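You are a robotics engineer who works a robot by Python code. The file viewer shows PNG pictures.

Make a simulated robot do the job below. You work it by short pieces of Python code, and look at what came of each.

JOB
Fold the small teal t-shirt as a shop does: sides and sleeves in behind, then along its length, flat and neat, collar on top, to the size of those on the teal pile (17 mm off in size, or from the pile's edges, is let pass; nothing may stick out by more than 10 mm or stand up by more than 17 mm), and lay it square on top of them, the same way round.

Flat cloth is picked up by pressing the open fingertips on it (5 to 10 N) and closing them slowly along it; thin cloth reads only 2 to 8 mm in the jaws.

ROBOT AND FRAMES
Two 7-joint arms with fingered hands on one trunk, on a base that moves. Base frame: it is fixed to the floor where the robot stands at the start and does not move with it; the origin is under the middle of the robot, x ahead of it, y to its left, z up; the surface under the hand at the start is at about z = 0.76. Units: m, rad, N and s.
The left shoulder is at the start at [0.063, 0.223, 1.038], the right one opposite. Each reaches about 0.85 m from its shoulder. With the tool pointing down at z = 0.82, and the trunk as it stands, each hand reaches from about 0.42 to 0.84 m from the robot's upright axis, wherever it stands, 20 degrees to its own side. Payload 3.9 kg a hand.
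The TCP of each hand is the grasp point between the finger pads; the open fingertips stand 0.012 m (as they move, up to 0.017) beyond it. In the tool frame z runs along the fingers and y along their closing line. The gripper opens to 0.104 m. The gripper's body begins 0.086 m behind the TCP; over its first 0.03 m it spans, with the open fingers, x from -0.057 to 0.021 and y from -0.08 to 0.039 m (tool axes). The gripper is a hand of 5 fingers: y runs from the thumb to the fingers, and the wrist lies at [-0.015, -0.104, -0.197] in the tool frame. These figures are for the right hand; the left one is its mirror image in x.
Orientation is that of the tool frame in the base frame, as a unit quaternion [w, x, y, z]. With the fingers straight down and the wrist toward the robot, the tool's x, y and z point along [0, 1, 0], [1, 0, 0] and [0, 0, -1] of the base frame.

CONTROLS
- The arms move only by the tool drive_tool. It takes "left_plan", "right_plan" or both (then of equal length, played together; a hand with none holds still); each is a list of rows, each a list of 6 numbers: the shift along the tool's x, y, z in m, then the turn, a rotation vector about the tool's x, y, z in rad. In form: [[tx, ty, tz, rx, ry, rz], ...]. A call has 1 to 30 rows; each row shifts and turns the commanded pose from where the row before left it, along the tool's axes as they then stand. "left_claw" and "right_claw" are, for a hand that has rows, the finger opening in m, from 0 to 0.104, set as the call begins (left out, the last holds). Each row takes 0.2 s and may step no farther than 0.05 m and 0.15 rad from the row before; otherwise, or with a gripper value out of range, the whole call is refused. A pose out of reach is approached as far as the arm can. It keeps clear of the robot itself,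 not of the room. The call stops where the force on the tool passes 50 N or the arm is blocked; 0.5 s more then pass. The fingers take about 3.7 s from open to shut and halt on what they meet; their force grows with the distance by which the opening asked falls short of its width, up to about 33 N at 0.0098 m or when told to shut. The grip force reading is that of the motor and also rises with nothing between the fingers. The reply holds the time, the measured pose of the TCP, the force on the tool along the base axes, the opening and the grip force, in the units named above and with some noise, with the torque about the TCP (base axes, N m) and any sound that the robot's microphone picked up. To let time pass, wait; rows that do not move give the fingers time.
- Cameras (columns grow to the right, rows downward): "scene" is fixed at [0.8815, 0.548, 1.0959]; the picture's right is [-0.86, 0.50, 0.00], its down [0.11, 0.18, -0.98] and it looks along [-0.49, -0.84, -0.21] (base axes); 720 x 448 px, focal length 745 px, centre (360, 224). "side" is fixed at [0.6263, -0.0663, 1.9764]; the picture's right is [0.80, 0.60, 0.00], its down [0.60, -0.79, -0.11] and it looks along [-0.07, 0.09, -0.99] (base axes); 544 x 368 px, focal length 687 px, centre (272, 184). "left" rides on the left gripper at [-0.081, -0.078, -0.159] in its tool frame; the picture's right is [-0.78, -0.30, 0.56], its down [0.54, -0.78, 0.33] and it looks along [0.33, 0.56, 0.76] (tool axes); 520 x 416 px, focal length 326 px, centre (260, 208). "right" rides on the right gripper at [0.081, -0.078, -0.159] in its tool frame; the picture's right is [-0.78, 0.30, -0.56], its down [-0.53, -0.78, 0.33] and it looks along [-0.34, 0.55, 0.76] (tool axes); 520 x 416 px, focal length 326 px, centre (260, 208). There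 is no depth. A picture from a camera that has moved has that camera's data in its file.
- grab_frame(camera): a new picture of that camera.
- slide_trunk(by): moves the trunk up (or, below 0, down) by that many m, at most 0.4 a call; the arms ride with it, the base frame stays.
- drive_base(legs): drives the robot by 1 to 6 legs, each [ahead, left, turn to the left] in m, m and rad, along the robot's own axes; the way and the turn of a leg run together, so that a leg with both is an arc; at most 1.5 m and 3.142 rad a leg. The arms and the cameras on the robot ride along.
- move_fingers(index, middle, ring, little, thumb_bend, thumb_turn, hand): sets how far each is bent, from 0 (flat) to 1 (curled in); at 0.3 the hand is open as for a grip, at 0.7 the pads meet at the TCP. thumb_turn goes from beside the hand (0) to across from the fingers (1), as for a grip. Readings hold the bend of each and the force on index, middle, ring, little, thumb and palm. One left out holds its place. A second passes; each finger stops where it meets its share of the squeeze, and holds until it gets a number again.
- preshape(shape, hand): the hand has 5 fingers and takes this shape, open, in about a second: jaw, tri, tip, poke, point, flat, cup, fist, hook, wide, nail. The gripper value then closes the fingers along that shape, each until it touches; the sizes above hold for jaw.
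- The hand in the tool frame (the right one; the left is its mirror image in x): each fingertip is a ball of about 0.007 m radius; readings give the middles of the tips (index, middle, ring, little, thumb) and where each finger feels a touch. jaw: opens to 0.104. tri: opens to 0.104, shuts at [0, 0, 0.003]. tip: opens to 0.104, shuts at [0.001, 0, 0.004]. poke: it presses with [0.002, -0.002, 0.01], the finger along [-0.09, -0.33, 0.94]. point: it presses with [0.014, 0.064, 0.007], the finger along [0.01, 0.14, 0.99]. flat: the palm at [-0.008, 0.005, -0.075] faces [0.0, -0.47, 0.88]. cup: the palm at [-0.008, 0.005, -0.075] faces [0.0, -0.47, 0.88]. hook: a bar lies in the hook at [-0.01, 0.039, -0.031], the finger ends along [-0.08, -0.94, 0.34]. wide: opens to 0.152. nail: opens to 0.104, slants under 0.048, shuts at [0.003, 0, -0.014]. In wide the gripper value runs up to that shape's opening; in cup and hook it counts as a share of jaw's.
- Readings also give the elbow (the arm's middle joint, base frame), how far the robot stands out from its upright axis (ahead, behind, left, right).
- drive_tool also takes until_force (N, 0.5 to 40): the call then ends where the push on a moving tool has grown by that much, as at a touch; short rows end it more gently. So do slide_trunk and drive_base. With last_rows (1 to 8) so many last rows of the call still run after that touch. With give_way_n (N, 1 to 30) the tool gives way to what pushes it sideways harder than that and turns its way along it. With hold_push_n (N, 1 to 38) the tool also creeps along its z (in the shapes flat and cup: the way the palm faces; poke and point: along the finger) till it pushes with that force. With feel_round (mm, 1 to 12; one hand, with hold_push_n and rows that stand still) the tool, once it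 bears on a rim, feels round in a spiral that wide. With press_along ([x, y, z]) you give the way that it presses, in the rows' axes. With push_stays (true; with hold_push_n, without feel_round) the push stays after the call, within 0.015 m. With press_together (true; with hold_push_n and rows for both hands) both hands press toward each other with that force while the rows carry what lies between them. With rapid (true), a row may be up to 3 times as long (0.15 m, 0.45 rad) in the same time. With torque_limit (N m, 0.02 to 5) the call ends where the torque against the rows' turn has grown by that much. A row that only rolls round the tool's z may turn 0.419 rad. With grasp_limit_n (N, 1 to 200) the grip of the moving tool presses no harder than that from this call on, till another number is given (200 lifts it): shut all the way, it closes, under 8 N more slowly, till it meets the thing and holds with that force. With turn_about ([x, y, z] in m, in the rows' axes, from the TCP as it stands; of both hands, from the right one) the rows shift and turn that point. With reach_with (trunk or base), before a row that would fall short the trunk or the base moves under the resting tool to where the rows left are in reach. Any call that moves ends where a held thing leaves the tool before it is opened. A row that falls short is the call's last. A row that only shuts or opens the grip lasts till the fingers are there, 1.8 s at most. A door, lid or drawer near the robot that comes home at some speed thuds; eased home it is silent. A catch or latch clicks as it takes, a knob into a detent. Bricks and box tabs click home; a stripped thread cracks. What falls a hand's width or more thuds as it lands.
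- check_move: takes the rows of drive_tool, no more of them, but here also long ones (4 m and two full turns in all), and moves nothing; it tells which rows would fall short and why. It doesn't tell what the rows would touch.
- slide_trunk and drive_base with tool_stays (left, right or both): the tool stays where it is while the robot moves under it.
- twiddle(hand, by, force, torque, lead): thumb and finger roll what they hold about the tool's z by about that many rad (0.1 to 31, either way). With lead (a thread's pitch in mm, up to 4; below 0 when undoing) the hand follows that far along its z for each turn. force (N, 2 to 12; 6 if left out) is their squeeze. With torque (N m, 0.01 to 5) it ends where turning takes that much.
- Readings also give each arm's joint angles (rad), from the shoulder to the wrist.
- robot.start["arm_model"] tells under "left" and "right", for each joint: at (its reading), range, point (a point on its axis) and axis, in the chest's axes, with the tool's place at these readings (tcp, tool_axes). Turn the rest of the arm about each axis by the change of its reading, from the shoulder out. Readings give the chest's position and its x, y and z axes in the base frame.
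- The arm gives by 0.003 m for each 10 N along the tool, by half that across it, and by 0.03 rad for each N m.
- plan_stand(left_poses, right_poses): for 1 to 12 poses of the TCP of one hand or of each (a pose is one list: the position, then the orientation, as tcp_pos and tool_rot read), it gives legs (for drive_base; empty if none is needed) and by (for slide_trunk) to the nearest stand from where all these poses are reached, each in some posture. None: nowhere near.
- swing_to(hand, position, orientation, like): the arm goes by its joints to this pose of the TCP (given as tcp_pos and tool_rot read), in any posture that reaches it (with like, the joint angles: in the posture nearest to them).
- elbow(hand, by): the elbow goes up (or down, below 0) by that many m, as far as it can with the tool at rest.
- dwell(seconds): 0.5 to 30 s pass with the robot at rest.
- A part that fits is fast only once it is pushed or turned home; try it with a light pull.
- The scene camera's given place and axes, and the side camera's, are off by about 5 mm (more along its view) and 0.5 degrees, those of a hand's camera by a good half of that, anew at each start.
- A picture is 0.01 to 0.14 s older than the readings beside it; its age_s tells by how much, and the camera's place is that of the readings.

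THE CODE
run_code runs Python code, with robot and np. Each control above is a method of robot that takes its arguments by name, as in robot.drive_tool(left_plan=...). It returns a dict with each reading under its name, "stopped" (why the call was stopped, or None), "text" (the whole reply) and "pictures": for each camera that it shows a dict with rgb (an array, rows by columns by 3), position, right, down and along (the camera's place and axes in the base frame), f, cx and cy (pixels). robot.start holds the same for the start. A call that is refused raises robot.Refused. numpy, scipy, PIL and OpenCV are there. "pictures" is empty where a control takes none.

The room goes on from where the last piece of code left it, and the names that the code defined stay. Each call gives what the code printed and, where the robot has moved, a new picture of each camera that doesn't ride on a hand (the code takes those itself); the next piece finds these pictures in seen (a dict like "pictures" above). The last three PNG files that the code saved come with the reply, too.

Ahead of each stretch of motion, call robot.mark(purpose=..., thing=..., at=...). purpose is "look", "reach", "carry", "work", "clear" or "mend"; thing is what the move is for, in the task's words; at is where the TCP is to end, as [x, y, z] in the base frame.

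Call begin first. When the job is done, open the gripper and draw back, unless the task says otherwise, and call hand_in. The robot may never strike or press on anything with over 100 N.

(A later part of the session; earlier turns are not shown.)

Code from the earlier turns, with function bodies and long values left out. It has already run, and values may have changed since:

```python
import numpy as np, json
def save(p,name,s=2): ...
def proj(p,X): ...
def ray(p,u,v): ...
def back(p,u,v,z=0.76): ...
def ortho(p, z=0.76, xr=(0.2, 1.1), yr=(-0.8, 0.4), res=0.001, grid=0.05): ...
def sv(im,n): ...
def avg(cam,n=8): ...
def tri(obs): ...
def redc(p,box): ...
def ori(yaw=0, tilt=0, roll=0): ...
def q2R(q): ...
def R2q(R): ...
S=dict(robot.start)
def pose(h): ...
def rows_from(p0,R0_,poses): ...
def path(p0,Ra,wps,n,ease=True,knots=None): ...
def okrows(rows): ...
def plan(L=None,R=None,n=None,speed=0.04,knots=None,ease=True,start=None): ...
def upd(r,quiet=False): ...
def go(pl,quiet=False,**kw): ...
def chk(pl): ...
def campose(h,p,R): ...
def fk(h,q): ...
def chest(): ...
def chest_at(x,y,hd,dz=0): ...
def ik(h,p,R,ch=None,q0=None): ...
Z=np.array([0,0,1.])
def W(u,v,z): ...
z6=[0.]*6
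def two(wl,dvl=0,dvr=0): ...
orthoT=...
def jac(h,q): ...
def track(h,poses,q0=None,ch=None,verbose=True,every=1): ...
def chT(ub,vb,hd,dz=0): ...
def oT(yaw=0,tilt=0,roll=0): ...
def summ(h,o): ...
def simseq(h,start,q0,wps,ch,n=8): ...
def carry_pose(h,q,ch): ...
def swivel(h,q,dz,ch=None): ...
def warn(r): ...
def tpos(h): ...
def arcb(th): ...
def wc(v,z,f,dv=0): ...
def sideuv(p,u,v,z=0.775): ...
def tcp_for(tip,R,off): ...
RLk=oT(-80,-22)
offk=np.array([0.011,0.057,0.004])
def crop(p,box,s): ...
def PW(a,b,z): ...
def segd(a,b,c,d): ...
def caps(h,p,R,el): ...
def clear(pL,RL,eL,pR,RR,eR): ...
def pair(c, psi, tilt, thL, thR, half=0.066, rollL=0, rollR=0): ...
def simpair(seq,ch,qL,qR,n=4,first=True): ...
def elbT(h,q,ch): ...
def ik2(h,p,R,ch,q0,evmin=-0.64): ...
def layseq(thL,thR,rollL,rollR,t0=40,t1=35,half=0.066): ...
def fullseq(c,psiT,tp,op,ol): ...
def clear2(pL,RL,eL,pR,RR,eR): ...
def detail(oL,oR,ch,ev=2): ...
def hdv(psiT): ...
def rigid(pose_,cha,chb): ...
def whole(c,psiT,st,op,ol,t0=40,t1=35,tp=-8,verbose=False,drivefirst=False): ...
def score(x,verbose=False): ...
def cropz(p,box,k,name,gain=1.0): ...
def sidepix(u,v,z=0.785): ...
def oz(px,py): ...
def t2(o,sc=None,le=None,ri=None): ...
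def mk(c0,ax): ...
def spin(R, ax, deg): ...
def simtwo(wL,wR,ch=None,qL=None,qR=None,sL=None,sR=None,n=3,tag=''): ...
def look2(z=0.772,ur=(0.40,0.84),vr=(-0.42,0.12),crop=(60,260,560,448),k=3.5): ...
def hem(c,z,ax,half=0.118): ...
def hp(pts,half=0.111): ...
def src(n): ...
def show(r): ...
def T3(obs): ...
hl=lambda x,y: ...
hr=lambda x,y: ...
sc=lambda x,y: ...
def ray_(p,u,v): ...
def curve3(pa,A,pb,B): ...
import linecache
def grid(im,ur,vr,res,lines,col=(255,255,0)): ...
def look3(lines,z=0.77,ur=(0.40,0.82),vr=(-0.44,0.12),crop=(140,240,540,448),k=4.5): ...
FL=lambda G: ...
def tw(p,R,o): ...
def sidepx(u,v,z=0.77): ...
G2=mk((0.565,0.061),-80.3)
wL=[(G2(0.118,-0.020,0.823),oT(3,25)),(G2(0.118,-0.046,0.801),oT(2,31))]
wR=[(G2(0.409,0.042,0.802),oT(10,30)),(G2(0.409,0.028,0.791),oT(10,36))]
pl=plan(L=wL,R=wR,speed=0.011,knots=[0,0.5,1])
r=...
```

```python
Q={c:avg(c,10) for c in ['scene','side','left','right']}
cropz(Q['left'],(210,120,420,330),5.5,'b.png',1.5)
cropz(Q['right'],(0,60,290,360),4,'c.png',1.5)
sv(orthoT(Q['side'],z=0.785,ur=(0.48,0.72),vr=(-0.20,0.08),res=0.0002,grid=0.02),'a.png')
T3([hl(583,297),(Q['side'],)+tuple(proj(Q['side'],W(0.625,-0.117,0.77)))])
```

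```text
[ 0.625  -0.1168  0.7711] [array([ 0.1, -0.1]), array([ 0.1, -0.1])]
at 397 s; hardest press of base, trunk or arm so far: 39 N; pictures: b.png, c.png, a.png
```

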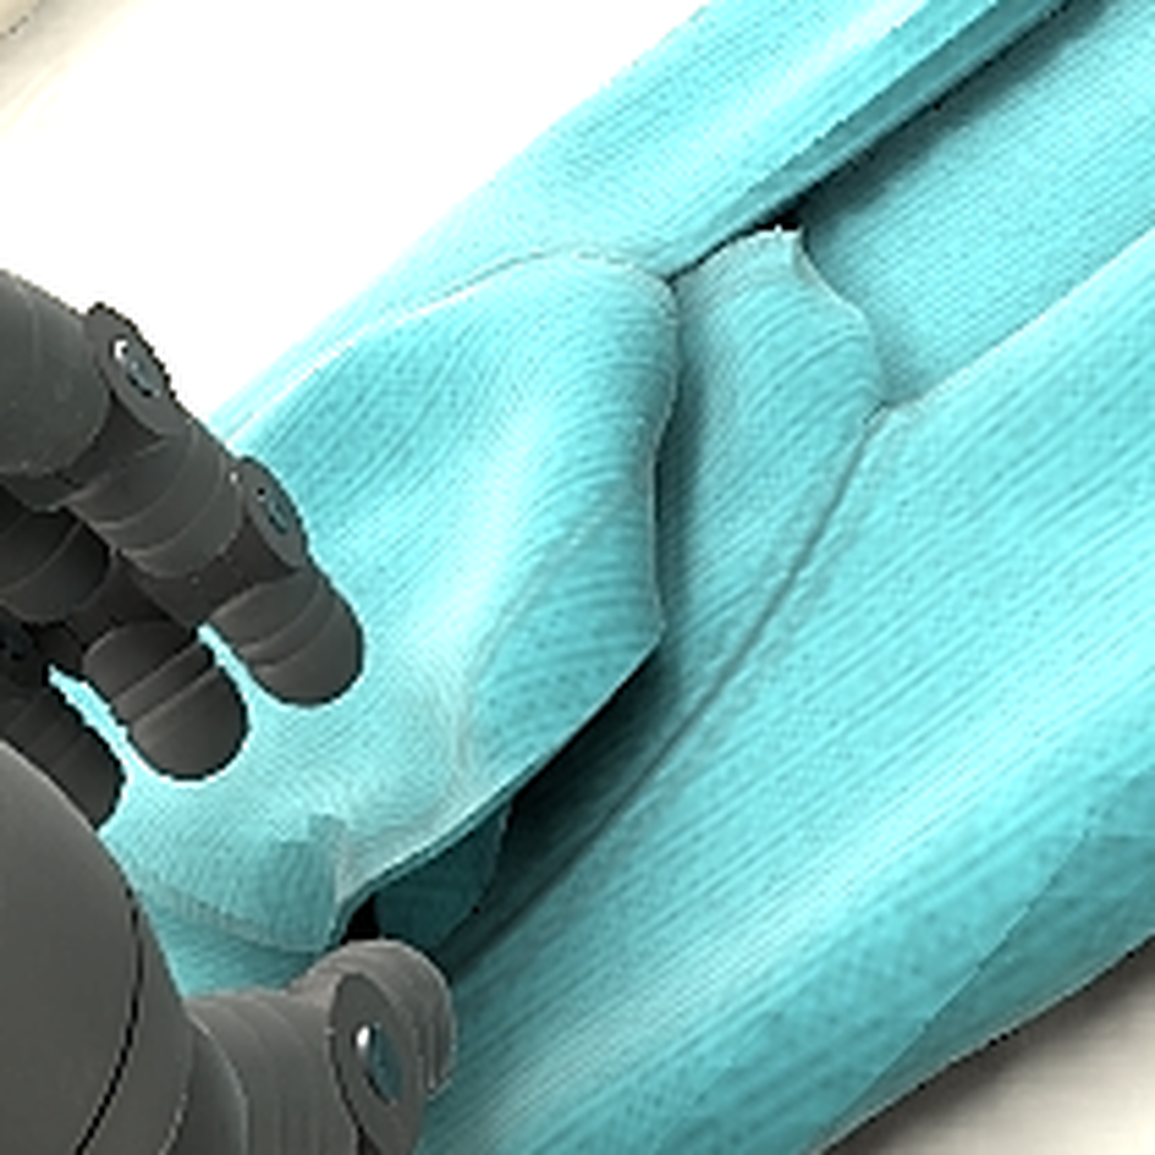

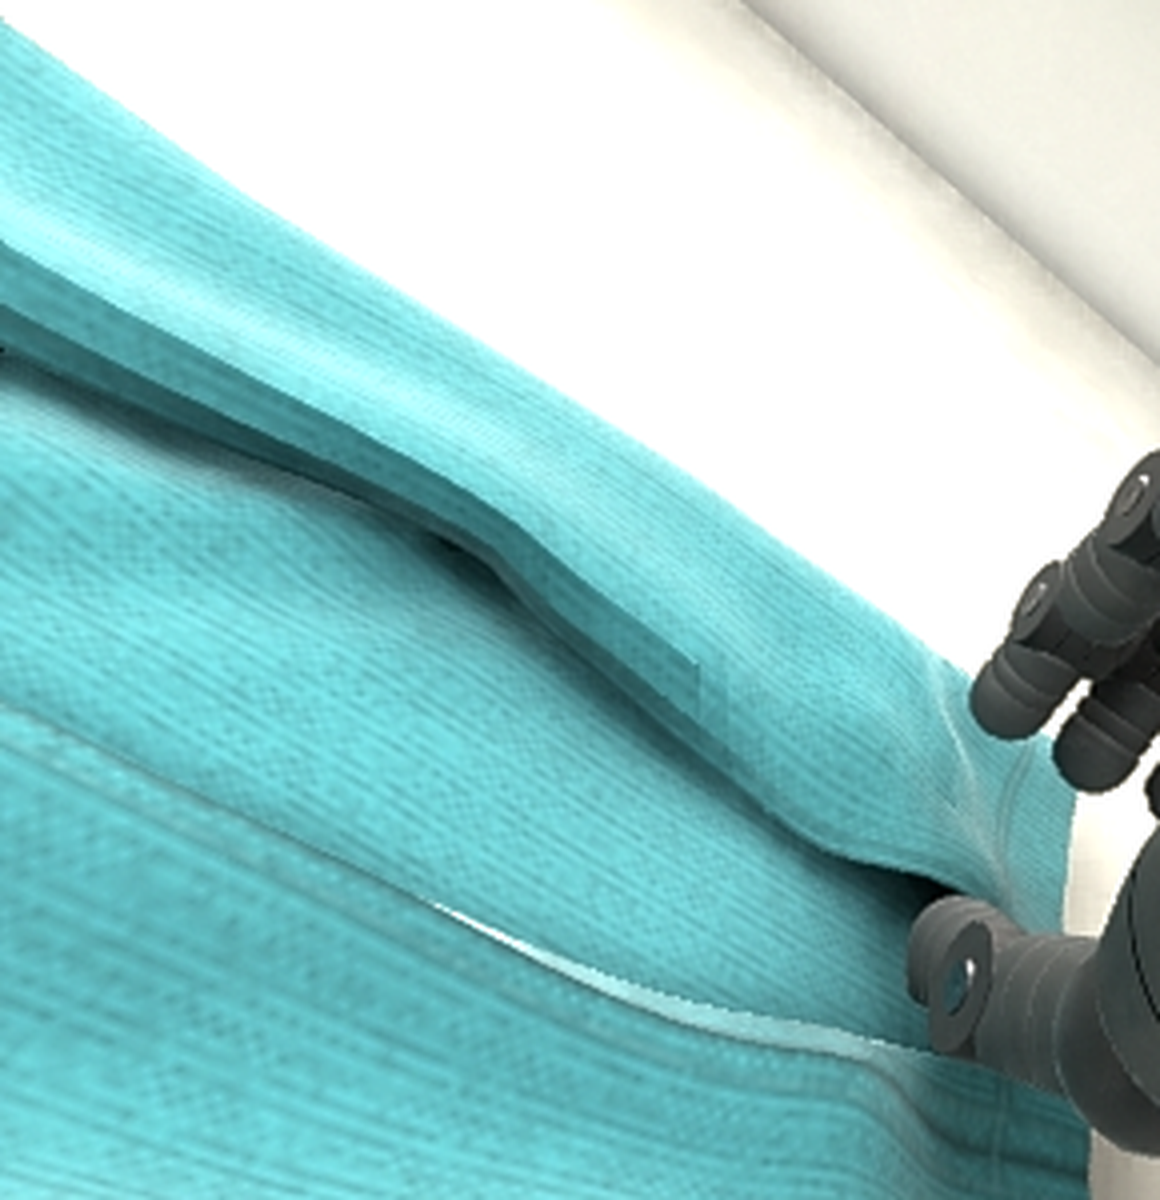

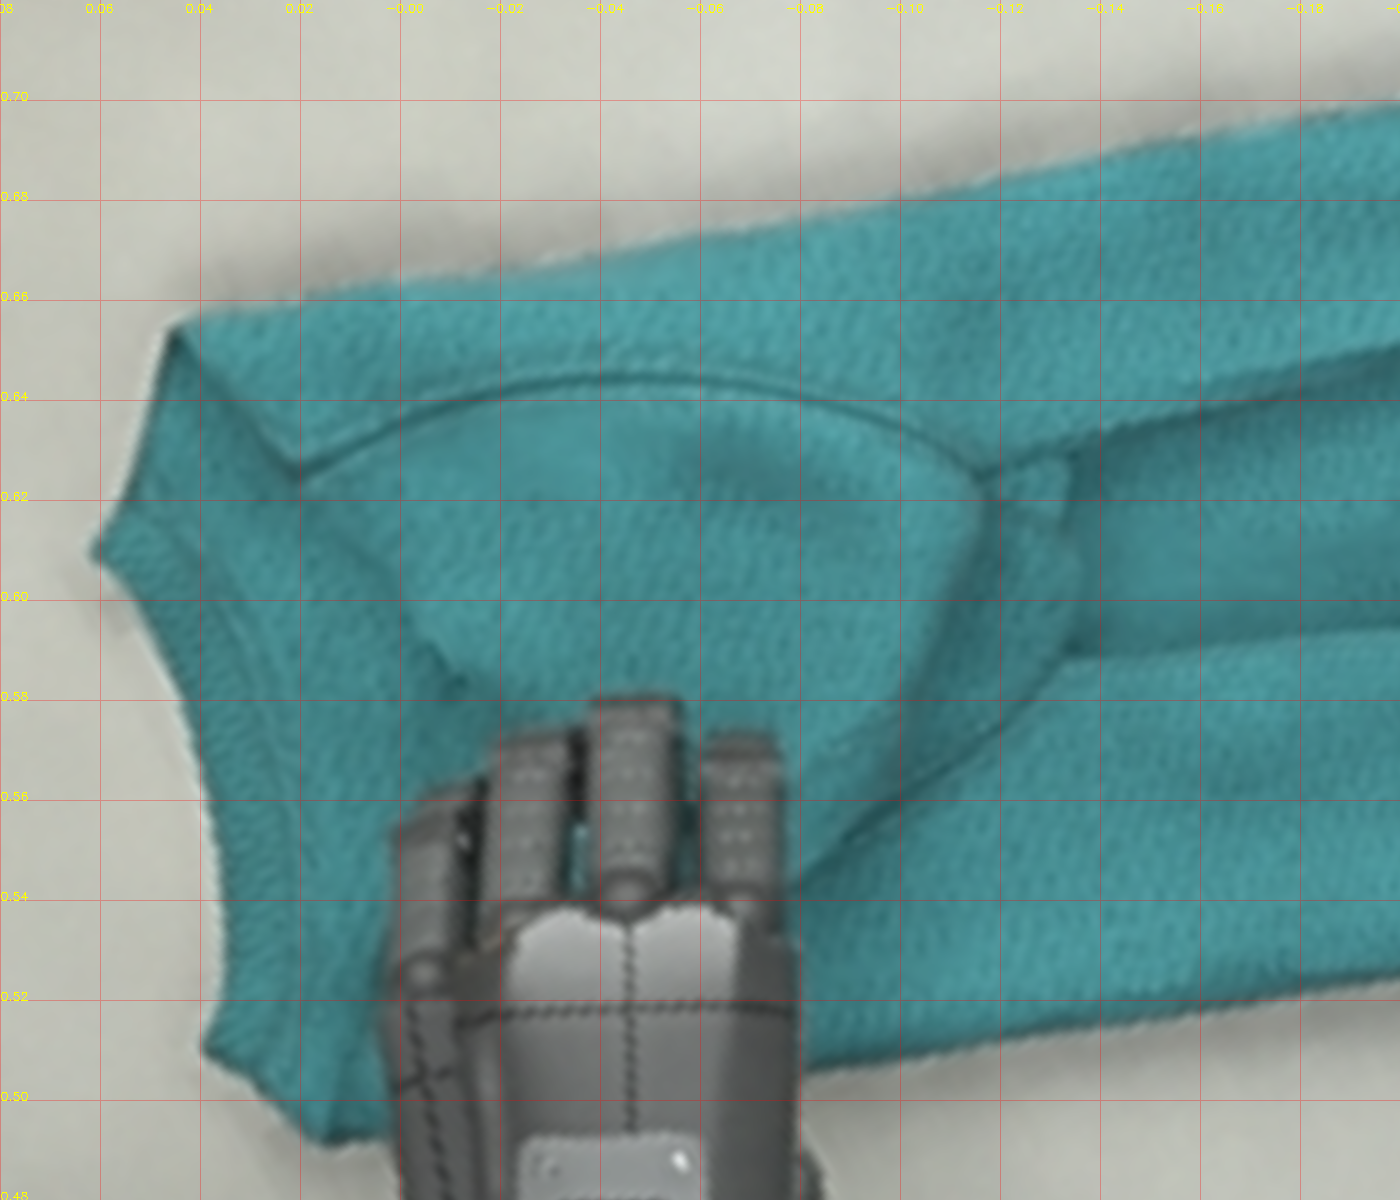

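```python
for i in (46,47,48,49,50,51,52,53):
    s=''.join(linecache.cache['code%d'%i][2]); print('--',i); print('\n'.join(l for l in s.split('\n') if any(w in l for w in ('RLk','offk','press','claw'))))
print(offk, RLk.as_matrix().round(2))
```

```text
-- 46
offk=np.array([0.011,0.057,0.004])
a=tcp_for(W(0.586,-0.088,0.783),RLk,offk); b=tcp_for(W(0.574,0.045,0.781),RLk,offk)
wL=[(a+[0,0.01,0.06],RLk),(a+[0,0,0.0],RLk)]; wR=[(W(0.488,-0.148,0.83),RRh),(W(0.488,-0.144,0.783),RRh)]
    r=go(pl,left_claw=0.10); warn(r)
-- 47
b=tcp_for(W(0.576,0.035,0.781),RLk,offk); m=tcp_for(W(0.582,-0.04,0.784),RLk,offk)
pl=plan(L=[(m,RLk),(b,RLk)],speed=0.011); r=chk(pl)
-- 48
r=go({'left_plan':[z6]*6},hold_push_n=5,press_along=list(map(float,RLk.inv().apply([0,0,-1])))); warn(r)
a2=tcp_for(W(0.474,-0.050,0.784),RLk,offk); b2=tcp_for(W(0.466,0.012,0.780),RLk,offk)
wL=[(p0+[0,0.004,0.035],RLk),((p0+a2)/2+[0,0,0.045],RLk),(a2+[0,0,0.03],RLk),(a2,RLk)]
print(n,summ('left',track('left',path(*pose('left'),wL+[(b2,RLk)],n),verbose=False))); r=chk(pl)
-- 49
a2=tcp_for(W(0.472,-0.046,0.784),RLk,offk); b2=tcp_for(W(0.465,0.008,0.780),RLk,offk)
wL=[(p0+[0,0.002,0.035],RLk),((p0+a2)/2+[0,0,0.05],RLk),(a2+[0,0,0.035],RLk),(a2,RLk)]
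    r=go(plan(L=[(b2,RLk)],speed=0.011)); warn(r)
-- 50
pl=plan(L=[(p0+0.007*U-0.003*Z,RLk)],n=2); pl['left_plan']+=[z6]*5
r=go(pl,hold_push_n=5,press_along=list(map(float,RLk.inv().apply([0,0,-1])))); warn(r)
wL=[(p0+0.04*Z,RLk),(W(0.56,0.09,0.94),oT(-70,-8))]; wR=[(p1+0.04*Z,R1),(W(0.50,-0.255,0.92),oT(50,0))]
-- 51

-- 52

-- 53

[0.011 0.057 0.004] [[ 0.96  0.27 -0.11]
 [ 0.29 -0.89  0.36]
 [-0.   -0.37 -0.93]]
at 397 s; hardest press of base, trunk or arm so far: 39 N; pictures: none, as the robot has not moved
```

```python
mL=np.array(S['left_fingertips'][1]); mR=np.array(S['right_fingertips'][1])
RLp=oT(2,-14); RRp=oT(10,-14)
wL=[tw(W(0.566,-0.060,0.795),oT(2,0),mL),tw(W(0.556,-0.062,0.784),RLp,mL),tw(W(0.538,-0.064,0.7785),RLp,mL)]
wR=[tw(W(0.682,-0.340,0.788),oT(10,2),mR),tw(W(0.674,-0.341,0.779),RRp,mR),tw(W(0.660,-0.343,0.775),RRp,mR)]
aL=W(0.592,-0.082,0.780); aR=W(0.674,-0.285,0.777)
wL2=[tw(W(0.545,-0.066,0.805),RLp,mL),tw(aL+0.032*Z,oT(-8,-14),mL),tw(aL,oT(-8,-14),mL)]
wR2=[tw(W(0.662,-0.337,0.80),RRp,mR),tw(aR+0.026*Z,oT(16,-14),mR),tw(aR,oT(16,-14),mR)]
_=simtwo(wL+wL2,wR+wR2)
pl=plan(L=wL,R=wR,speed=0.015,knots=[0,0.42,0.72,1]); r=chk(pl)
if 'every row' in r['text']:
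    robot.mark(purpose='work',thing='teal t-shirt: press the far flap and sleeve flat',at=list(map(float,wL[-1][0])))
    r=go(pl)
    r=go({'left_plan':[z6]*5,'right_plan':[z6]*5},hold_push_n=5)
    r=go(plan(L=wL2,R=wR2,speed=0.02,knots=[0,0.27,0.62,1]))
    r=go({'left_plan':[z6]*6,'right_plan':[z6]*6},hold_push_n=5)
    Q=look3(FL(G2),crop=(60,240,460,448))
```

```text
cl 0.029 cam cam at 17 
     l err 0.000 minmargin j4 0.14 q4min 1.95 elb zmin 1.010 (u 0.45) v[0.23,0.24] [ 1.7  0.5 -1.6  2.   1.1 -1.4  1.3] 
     r err 0.000 minmargin j4 0.43 q4min 1.70 elb zmin 1.024 (u 0.36) v[-0.63,-0.55] [ 1.9  0.7 -1.9  1.7  1.4 -1.1  0.9]
every row is in reach
left fingertips at the last pose, as now bent (base frame): [[0.543, -0.015, 0.778], [0.541, 0.002, 0.778], [0.539, 0.018, 0.782], [0.543, 0.034, 0.793], [0.502, -0.015, 0.789]]
right fingertips at the last pose, as now bent (base frame): [[0.692, -0.244, 0.775], [0.697, -0.26, 0.775], [0.704, -0.275, 0.778], [0.712, -0.289, 0.79], [0.656, -0.261, 0.786]]
t 398.8 stopped None
L T[ 0.519  -0.0759  0.7873] F[-0.1  0.2 -0.2] gap 0.0269 grip 0.1 elbowT [0.45 0.24 1.02]
R T[ 0.6406 -0.336   0.7837] F[0.2 0.6 0.2] gap 0.0269 grip 0.1 elbowT [ 0.4  -0.59  1.07]
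t 400.4 stopped None
L T[ 0.5176 -0.0763  0.7816] F[0.8 0.2 4.2] gap 0.0259 grip 0.1 elbowT [0.45 0.24 1.02]
R T[ 0.6393 -0.3353  0.7792] F[1.  0.7 4.5] gap 0.0273 grip 0.0 elbowT [ 0.4  -0.59  1.06]
t 403.2 stopped None
L T[ 0.5716 -0.0903  0.7865] F[0.  0.4 0.5] gap 0.0266 grip 0.2 elbowT [0.46 0.23 1.02]
R T[ 0.6533 -0.2794  0.7843] F[0.5 0.  1. ] gap 0.0276 grip 0.1 elbowT [ 0.43 -0.55  1.07]
t 404.9 stopped None
L T[ 0.571  -0.0908  0.7822] F[0.7 0.8 5.1] gap 0.0266 grip 0.1 elbowT [0.46 0.23 1.02]
R T[ 0.652  -0.2801  0.7797] F[0.8 0.1 3.2] gap 0.0276 grip 0.1 elbowT [ 0.43 -0.55  1.06]
at 405 s; hardest press of base, trunk or arm so far: 39 N; pictures: scene, side, a.png, h.png, o1.png
```

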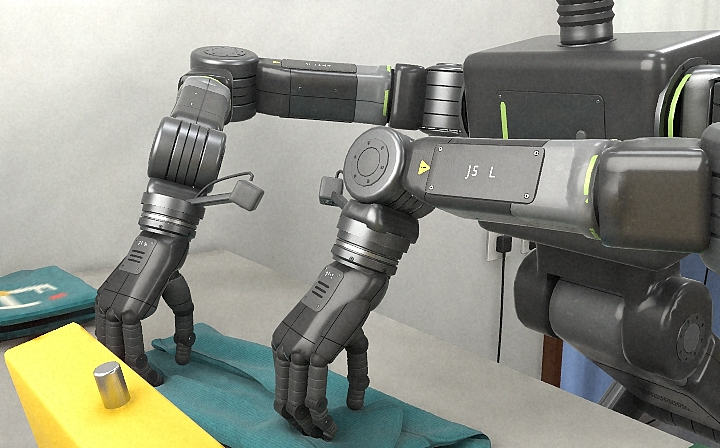

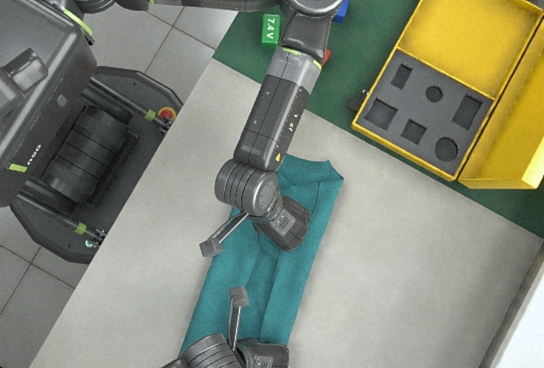

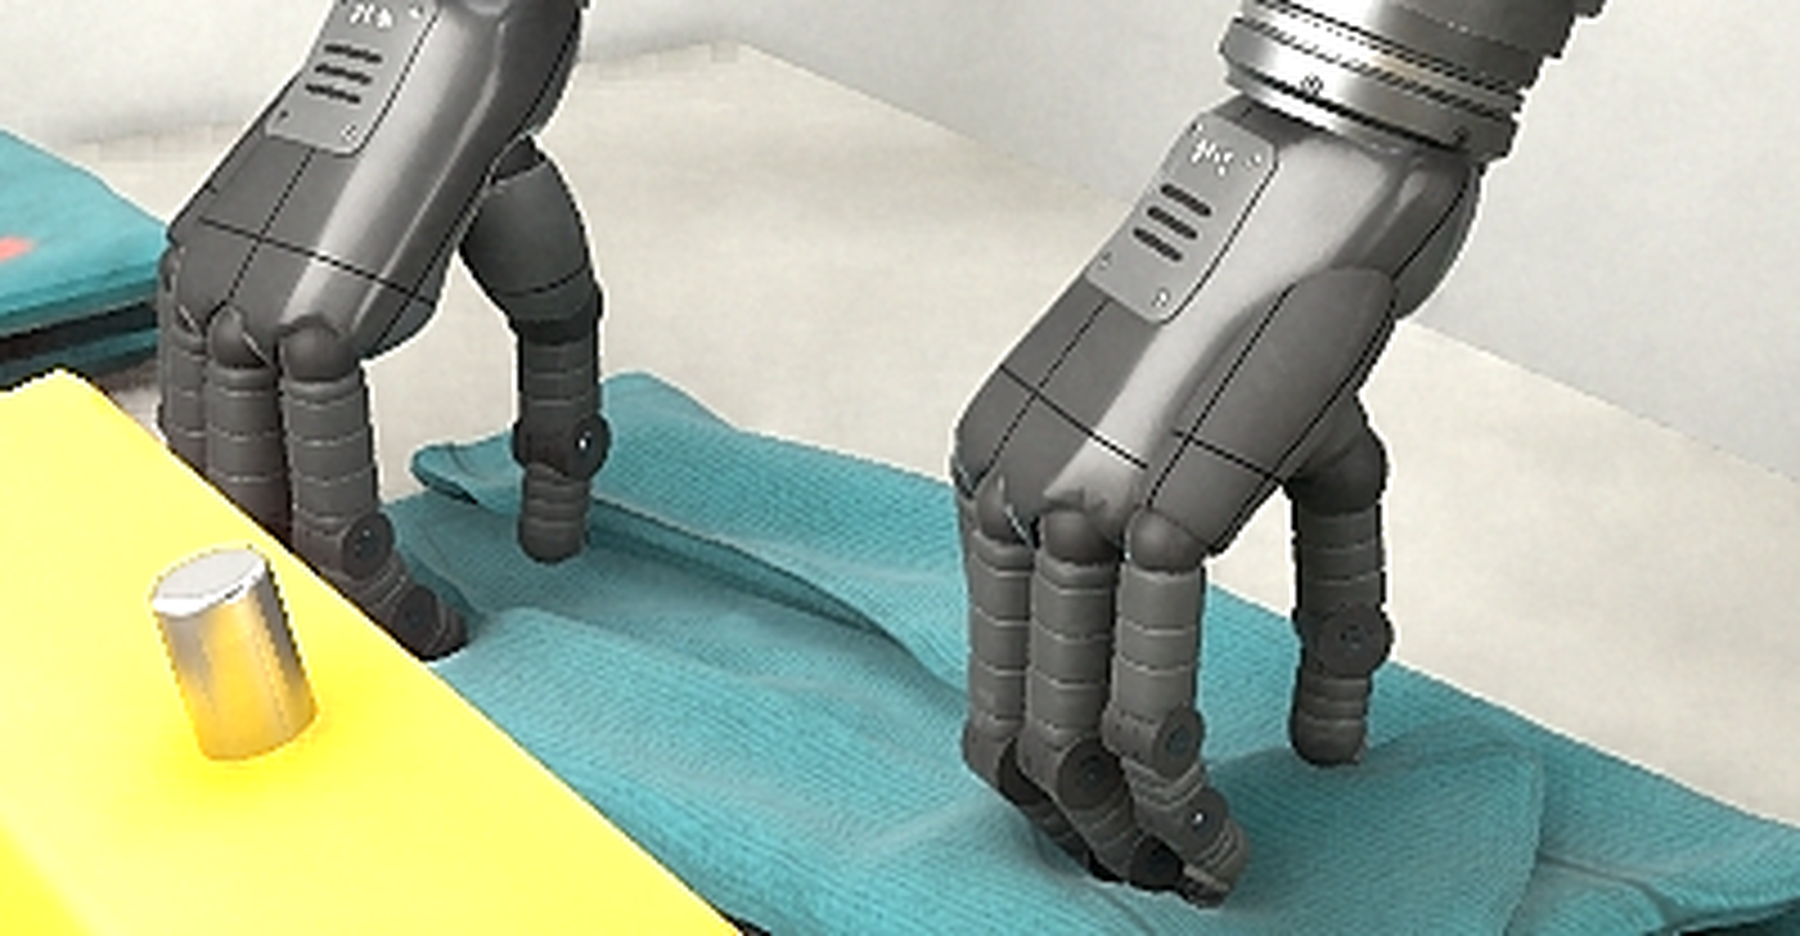

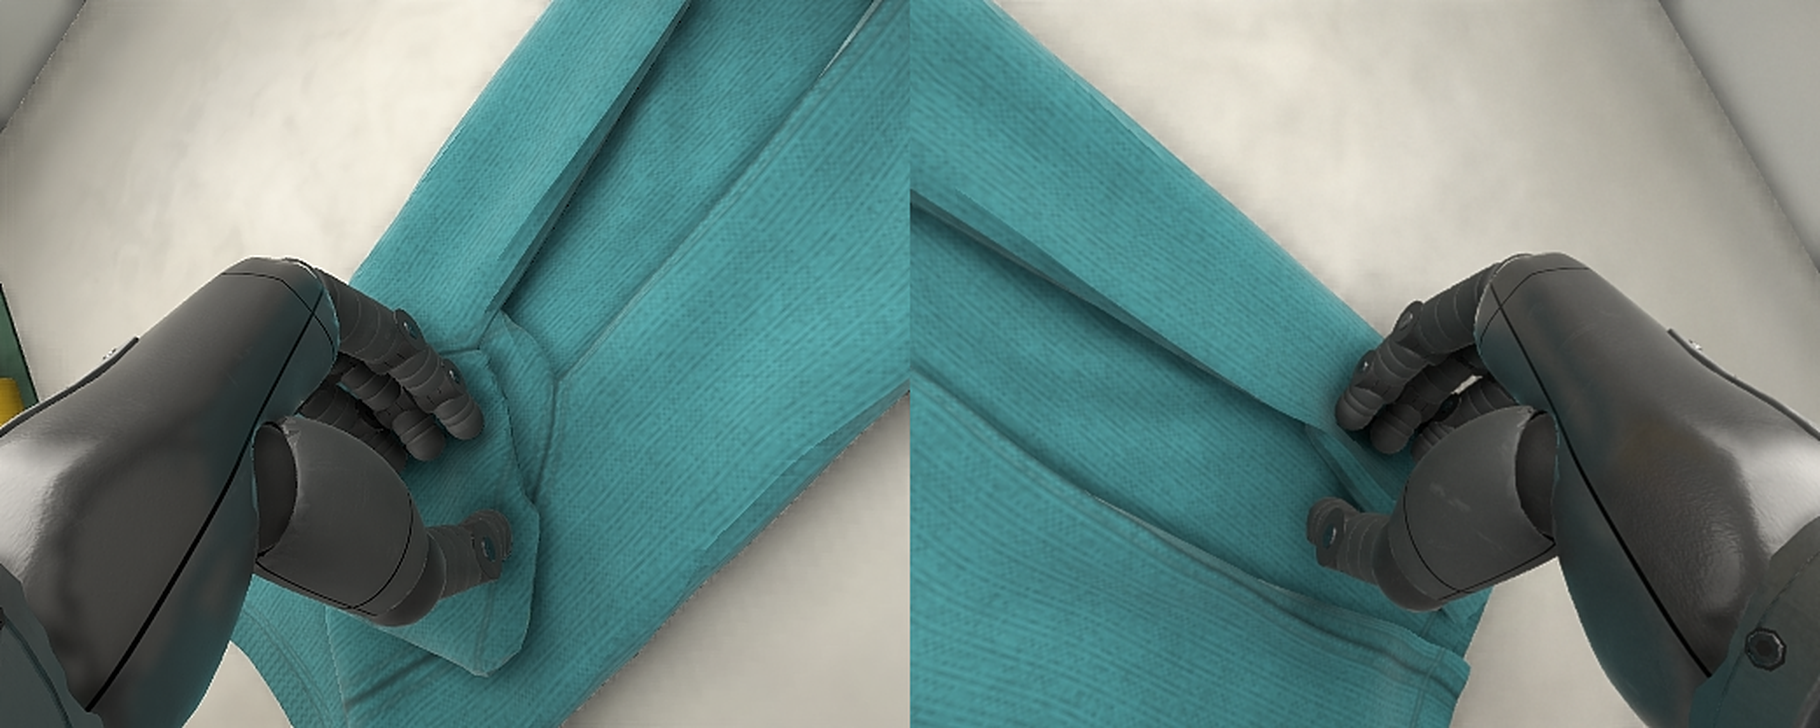

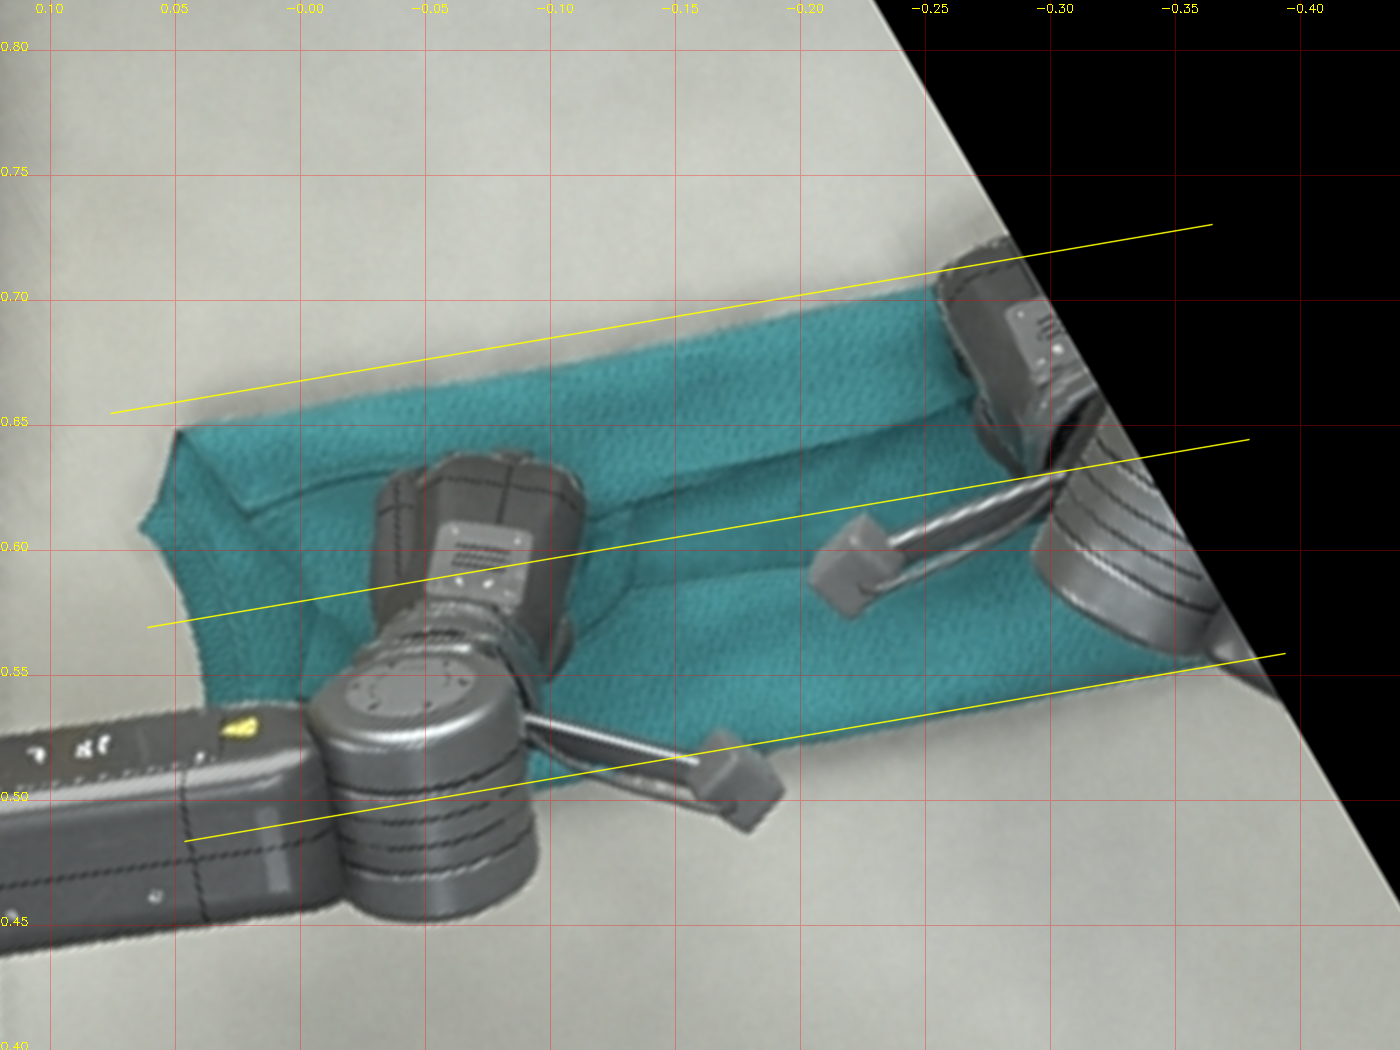

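```python
cropz(Q['side'],(330,60,544,220),5,'a.png',1.0)
def hemseq(yL,yR,latL=0.056,latR=-0.058):
    pts=[(0.428,0.81,0,0),(0.428,0.777,0,0),(0.40,0.82,0.05,0),(0.30,0.915,0.35,0),(0.225,0.955,0.55,0),(0.13,0.885,0.85,0),(0.053,0.81,1,0)]
    return [(G2(s,latL,z),spin(oT(yL,0),-80.3,42*f)) for s,z,f,_ in pts],[(G2(s,latR,z),spin(oT(yR,0),-80.3,42*f)) for s,z,f,_ in pts]
for yL,yR in ((-68,80),(-75,88),(-80,95),(-70,95)):
    a,b=hemseq(yL,yR)
    pre=[(W(0.64,-0.18,0.83),oT(-50,0)),(W(0.67,-0.27,0.83),oT(yL,0))],[(W(0.58,-0.36,0.84),oT(50,0)),(W(0.575,-0.375,0.83),oT(yR,0))]
    simtwo(pre[0]+a,pre[1]+b,tag='%d %d'%(yL,yR))
```

```text
-68 80 cl 0.025 hand hand at 26 
     l err 0.000 minmargin j2 0.16 q4min 0.71 elb zmin 0.892 (u 0.31) v[-0.01,0.34] [ 0.9  0.9 -0.8  1.6  2.4 -0.8 -1.2] 
     r err 0.000 minmargin j2 0.05 q4min 1.31 elb zmin 1.034 (u 0.33) v[-0.66,-0.24] [ 2.1 -0.3 -1.9  1.3  1.8 -1.3  0.1]
-75 88 cl 0.024 hand hand at 26 
     l err 0.000 minmargin j2 0.12 q4min 0.60 elb zmin 0.889 (u 0.32) v[-0.03,0.33] [ 0.9  0.9 -0.8  1.5  2.4 -0.9 -1.3] 
     r err 0.000 minmargin j2 0.05 q4min 1.25 elb zmin 1.031 (u 0.34) v[-0.66,-0.24] [ 2.  -0.3 -1.9  1.3  1.8 -1.3 -0.1]
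-80 95 cl 0.024 hand hand at 26 
     l err 0.000 minmargin j2 0.08 q4min 0.48 elb zmin 0.889 (u 0.32) v[-0.04,0.33] [ 0.9  0.9 -0.8  1.5  2.4 -1.  -1.4] 
     r err 0.000 minmargin j2 0.05 q4min 1.19 elb zmin 1.030 (u 0.35) v[-0.66,-0.23] [ 2.  -0.4 -1.9  1.2  1.9 -1.3 -0.2]
-70 95 cl 0.023 hand hand at 26 
     l err 0.000 minmargin j2 0.15 q4min 0.68 elb zmin 0.891 (u 0.31) v[-0.02,0.34] [ 0.9  0.9 -0.8  1.6  2.4 -0.9 -1.3] 
     r err 0.000 minmargin j2 0.05 q4min 1.19 elb zmin 1.030 (u 0.35) v[-0.66,-0.23] [ 2.  -0.4 -1.9  1.2  1.9 -1.3 -0.2]
at 405 s; hardest press of base, trunk or arm so far: 39 N; pictures: a.png
```

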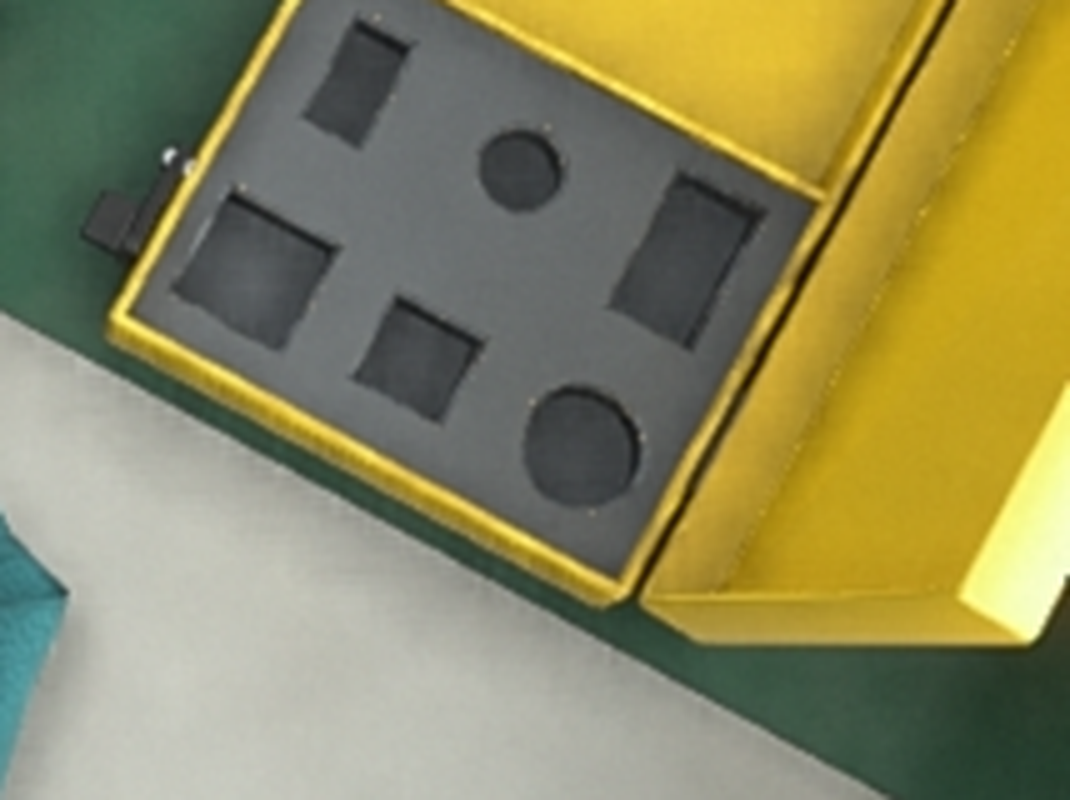

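```python
pL,RL=pose('left'); pR,RR=pose('right')
cL=G2(0.245,0.043,0.7795)
wL=[(pL+0.025*Z,RL),(G2(0.205,0.02,0.825),oT(-38,-6)),(cL+0.022*Z,oT(-70,0)),(cL,oT(-72,0))]
wR=[(pR+0.028*Z,RR),(W(0.61,-0.335,0.835),oT(45,-6)),(G2(0.432,-0.056,0.835),oT(78,0)),(G2(0.434,-0.058,0.828),oT(86,0))]
_=simtwo(wL,wR,n=5)
pl=plan(L=wL,R=wR,speed=0.03,knots=[0,0.16,0.5,0.85,1]); r=chk(pl); print(len(pl['left_plan']))
if 'every row' in r['text']:
    robot.mark(purpose='work',thing='teal t-shirt: press the far flap flat at the fold line',at=list(map(float,cL)))
    r=go(pl,left_claw=0.036,right_claw=0.033)
    r=go({'left_plan':[z6]*5},hold_push_n=5)
    pL,RL=pose('left')
    robot.mark(purpose='reach',thing='hem corners of the teal t-shirt',at=list(map(float,G2(0.425,0.056,0.777))))
    pl=plan(L=[(pL+0.028*Z+0.005*hdv(-80),RL),(G2(0.33,0.05,0.83),oT(-72,0)),(G2(0.42,0.056,0.822),oT(-72,0))],speed=0.03); r=chk(pl)
    if 'every row' in r['text']: r=go(pl,left_claw=0.033)
    Q=look3(FL(G2),crop=(60,240,460,448))
```

```text
cl 0.029 cam cam at 5 
     l err 0.000 minmargin j4 0.56 q4min 1.48 elb zmin 0.986 (u 0.47) v[0.19,0.23] [ 1.6  0.4 -1.5  1.5  1.5 -0.9 -0.2] 
     r err 0.000 minmargin j4 0.61 q4min 1.70 elb zmin 1.042 (u 0.33) v[-0.65,-0.55] [ 1.8  1.1 -1.6  1.7  2.1 -1.1 -1. ]
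every row is in reach
left fingertips at the last pose, as now bent (base frame): [[0.666, -0.113, 0.773], [0.683, -0.106, 0.773], [0.696, -0.1, 0.777], [0.712, -0.096, 0.789], [0.654, -0.073, 0.774]]
right fingertips at the last pose, as now bent (base frame): [[0.615, -0.284, 0.823], [0.632, -0.283, 0.822], [0.648, -0.281, 0.826], [0.664, -0.279, 0.838], [0.623, -0.325, 0.823]]
13
t 408.1 stopped None
L T[ 0.6473 -0.1737  0.7773] F[0.1 0.7 0.9] gap 0.0353 grip 0.0 elbowT [0.47 0.19 0.98]
R T[ 0.5809 -0.377   0.8267] F[0.  0.  0.4] gap 0.0350 grip 0.0 elbowT [ 0.33 -0.65  1.04]
t 409.4 stopped None
L T[ 0.6474 -0.1738  0.7755] F[-0.6  0.1  5.8] gap 0.0367 grip 0.0 elbowT [0.47 0.19 0.98]
R T[ 0.5806 -0.3773  0.8264] F[0.5 0.1 0.9] gap 0.0350 grip 0.1 elbowT [ 0.33 -0.65  1.04]
every row is in reach
left fingertips at the last pose, as now bent (base frame): [[0.732, -0.281, 0.815], [0.748, -0.274, 0.815], [0.762, -0.267, 0.819], [0.778, -0.263, 0.831], [0.716, -0.233, 0.816]]
t 410.3 stopped stopped in row 3 (left hand): the held thing left the tool; the commanded pose is now the measured one
L T[ 0.6517 -0.1909  0.8106] F[-0.1  0.3 -0.2] gap 0.0333 grip 0.0 elbowT [0.48 0.17 1.  ]
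R T[ 0.581  -0.3777  0.8263] F[0.6 0.4 0.8] gap 0.0350 grip 0.0 elbowT [ 0.33 -0.65  1.04]
WARN ['stopped in row 3 (left hand): the held thing left the tool; the commanded pose is now the measured one']
at 410 s; hardest press of base, trunk or arm so far: 39 N; pictures: scene, side, a.png, h.png, o1.png
```

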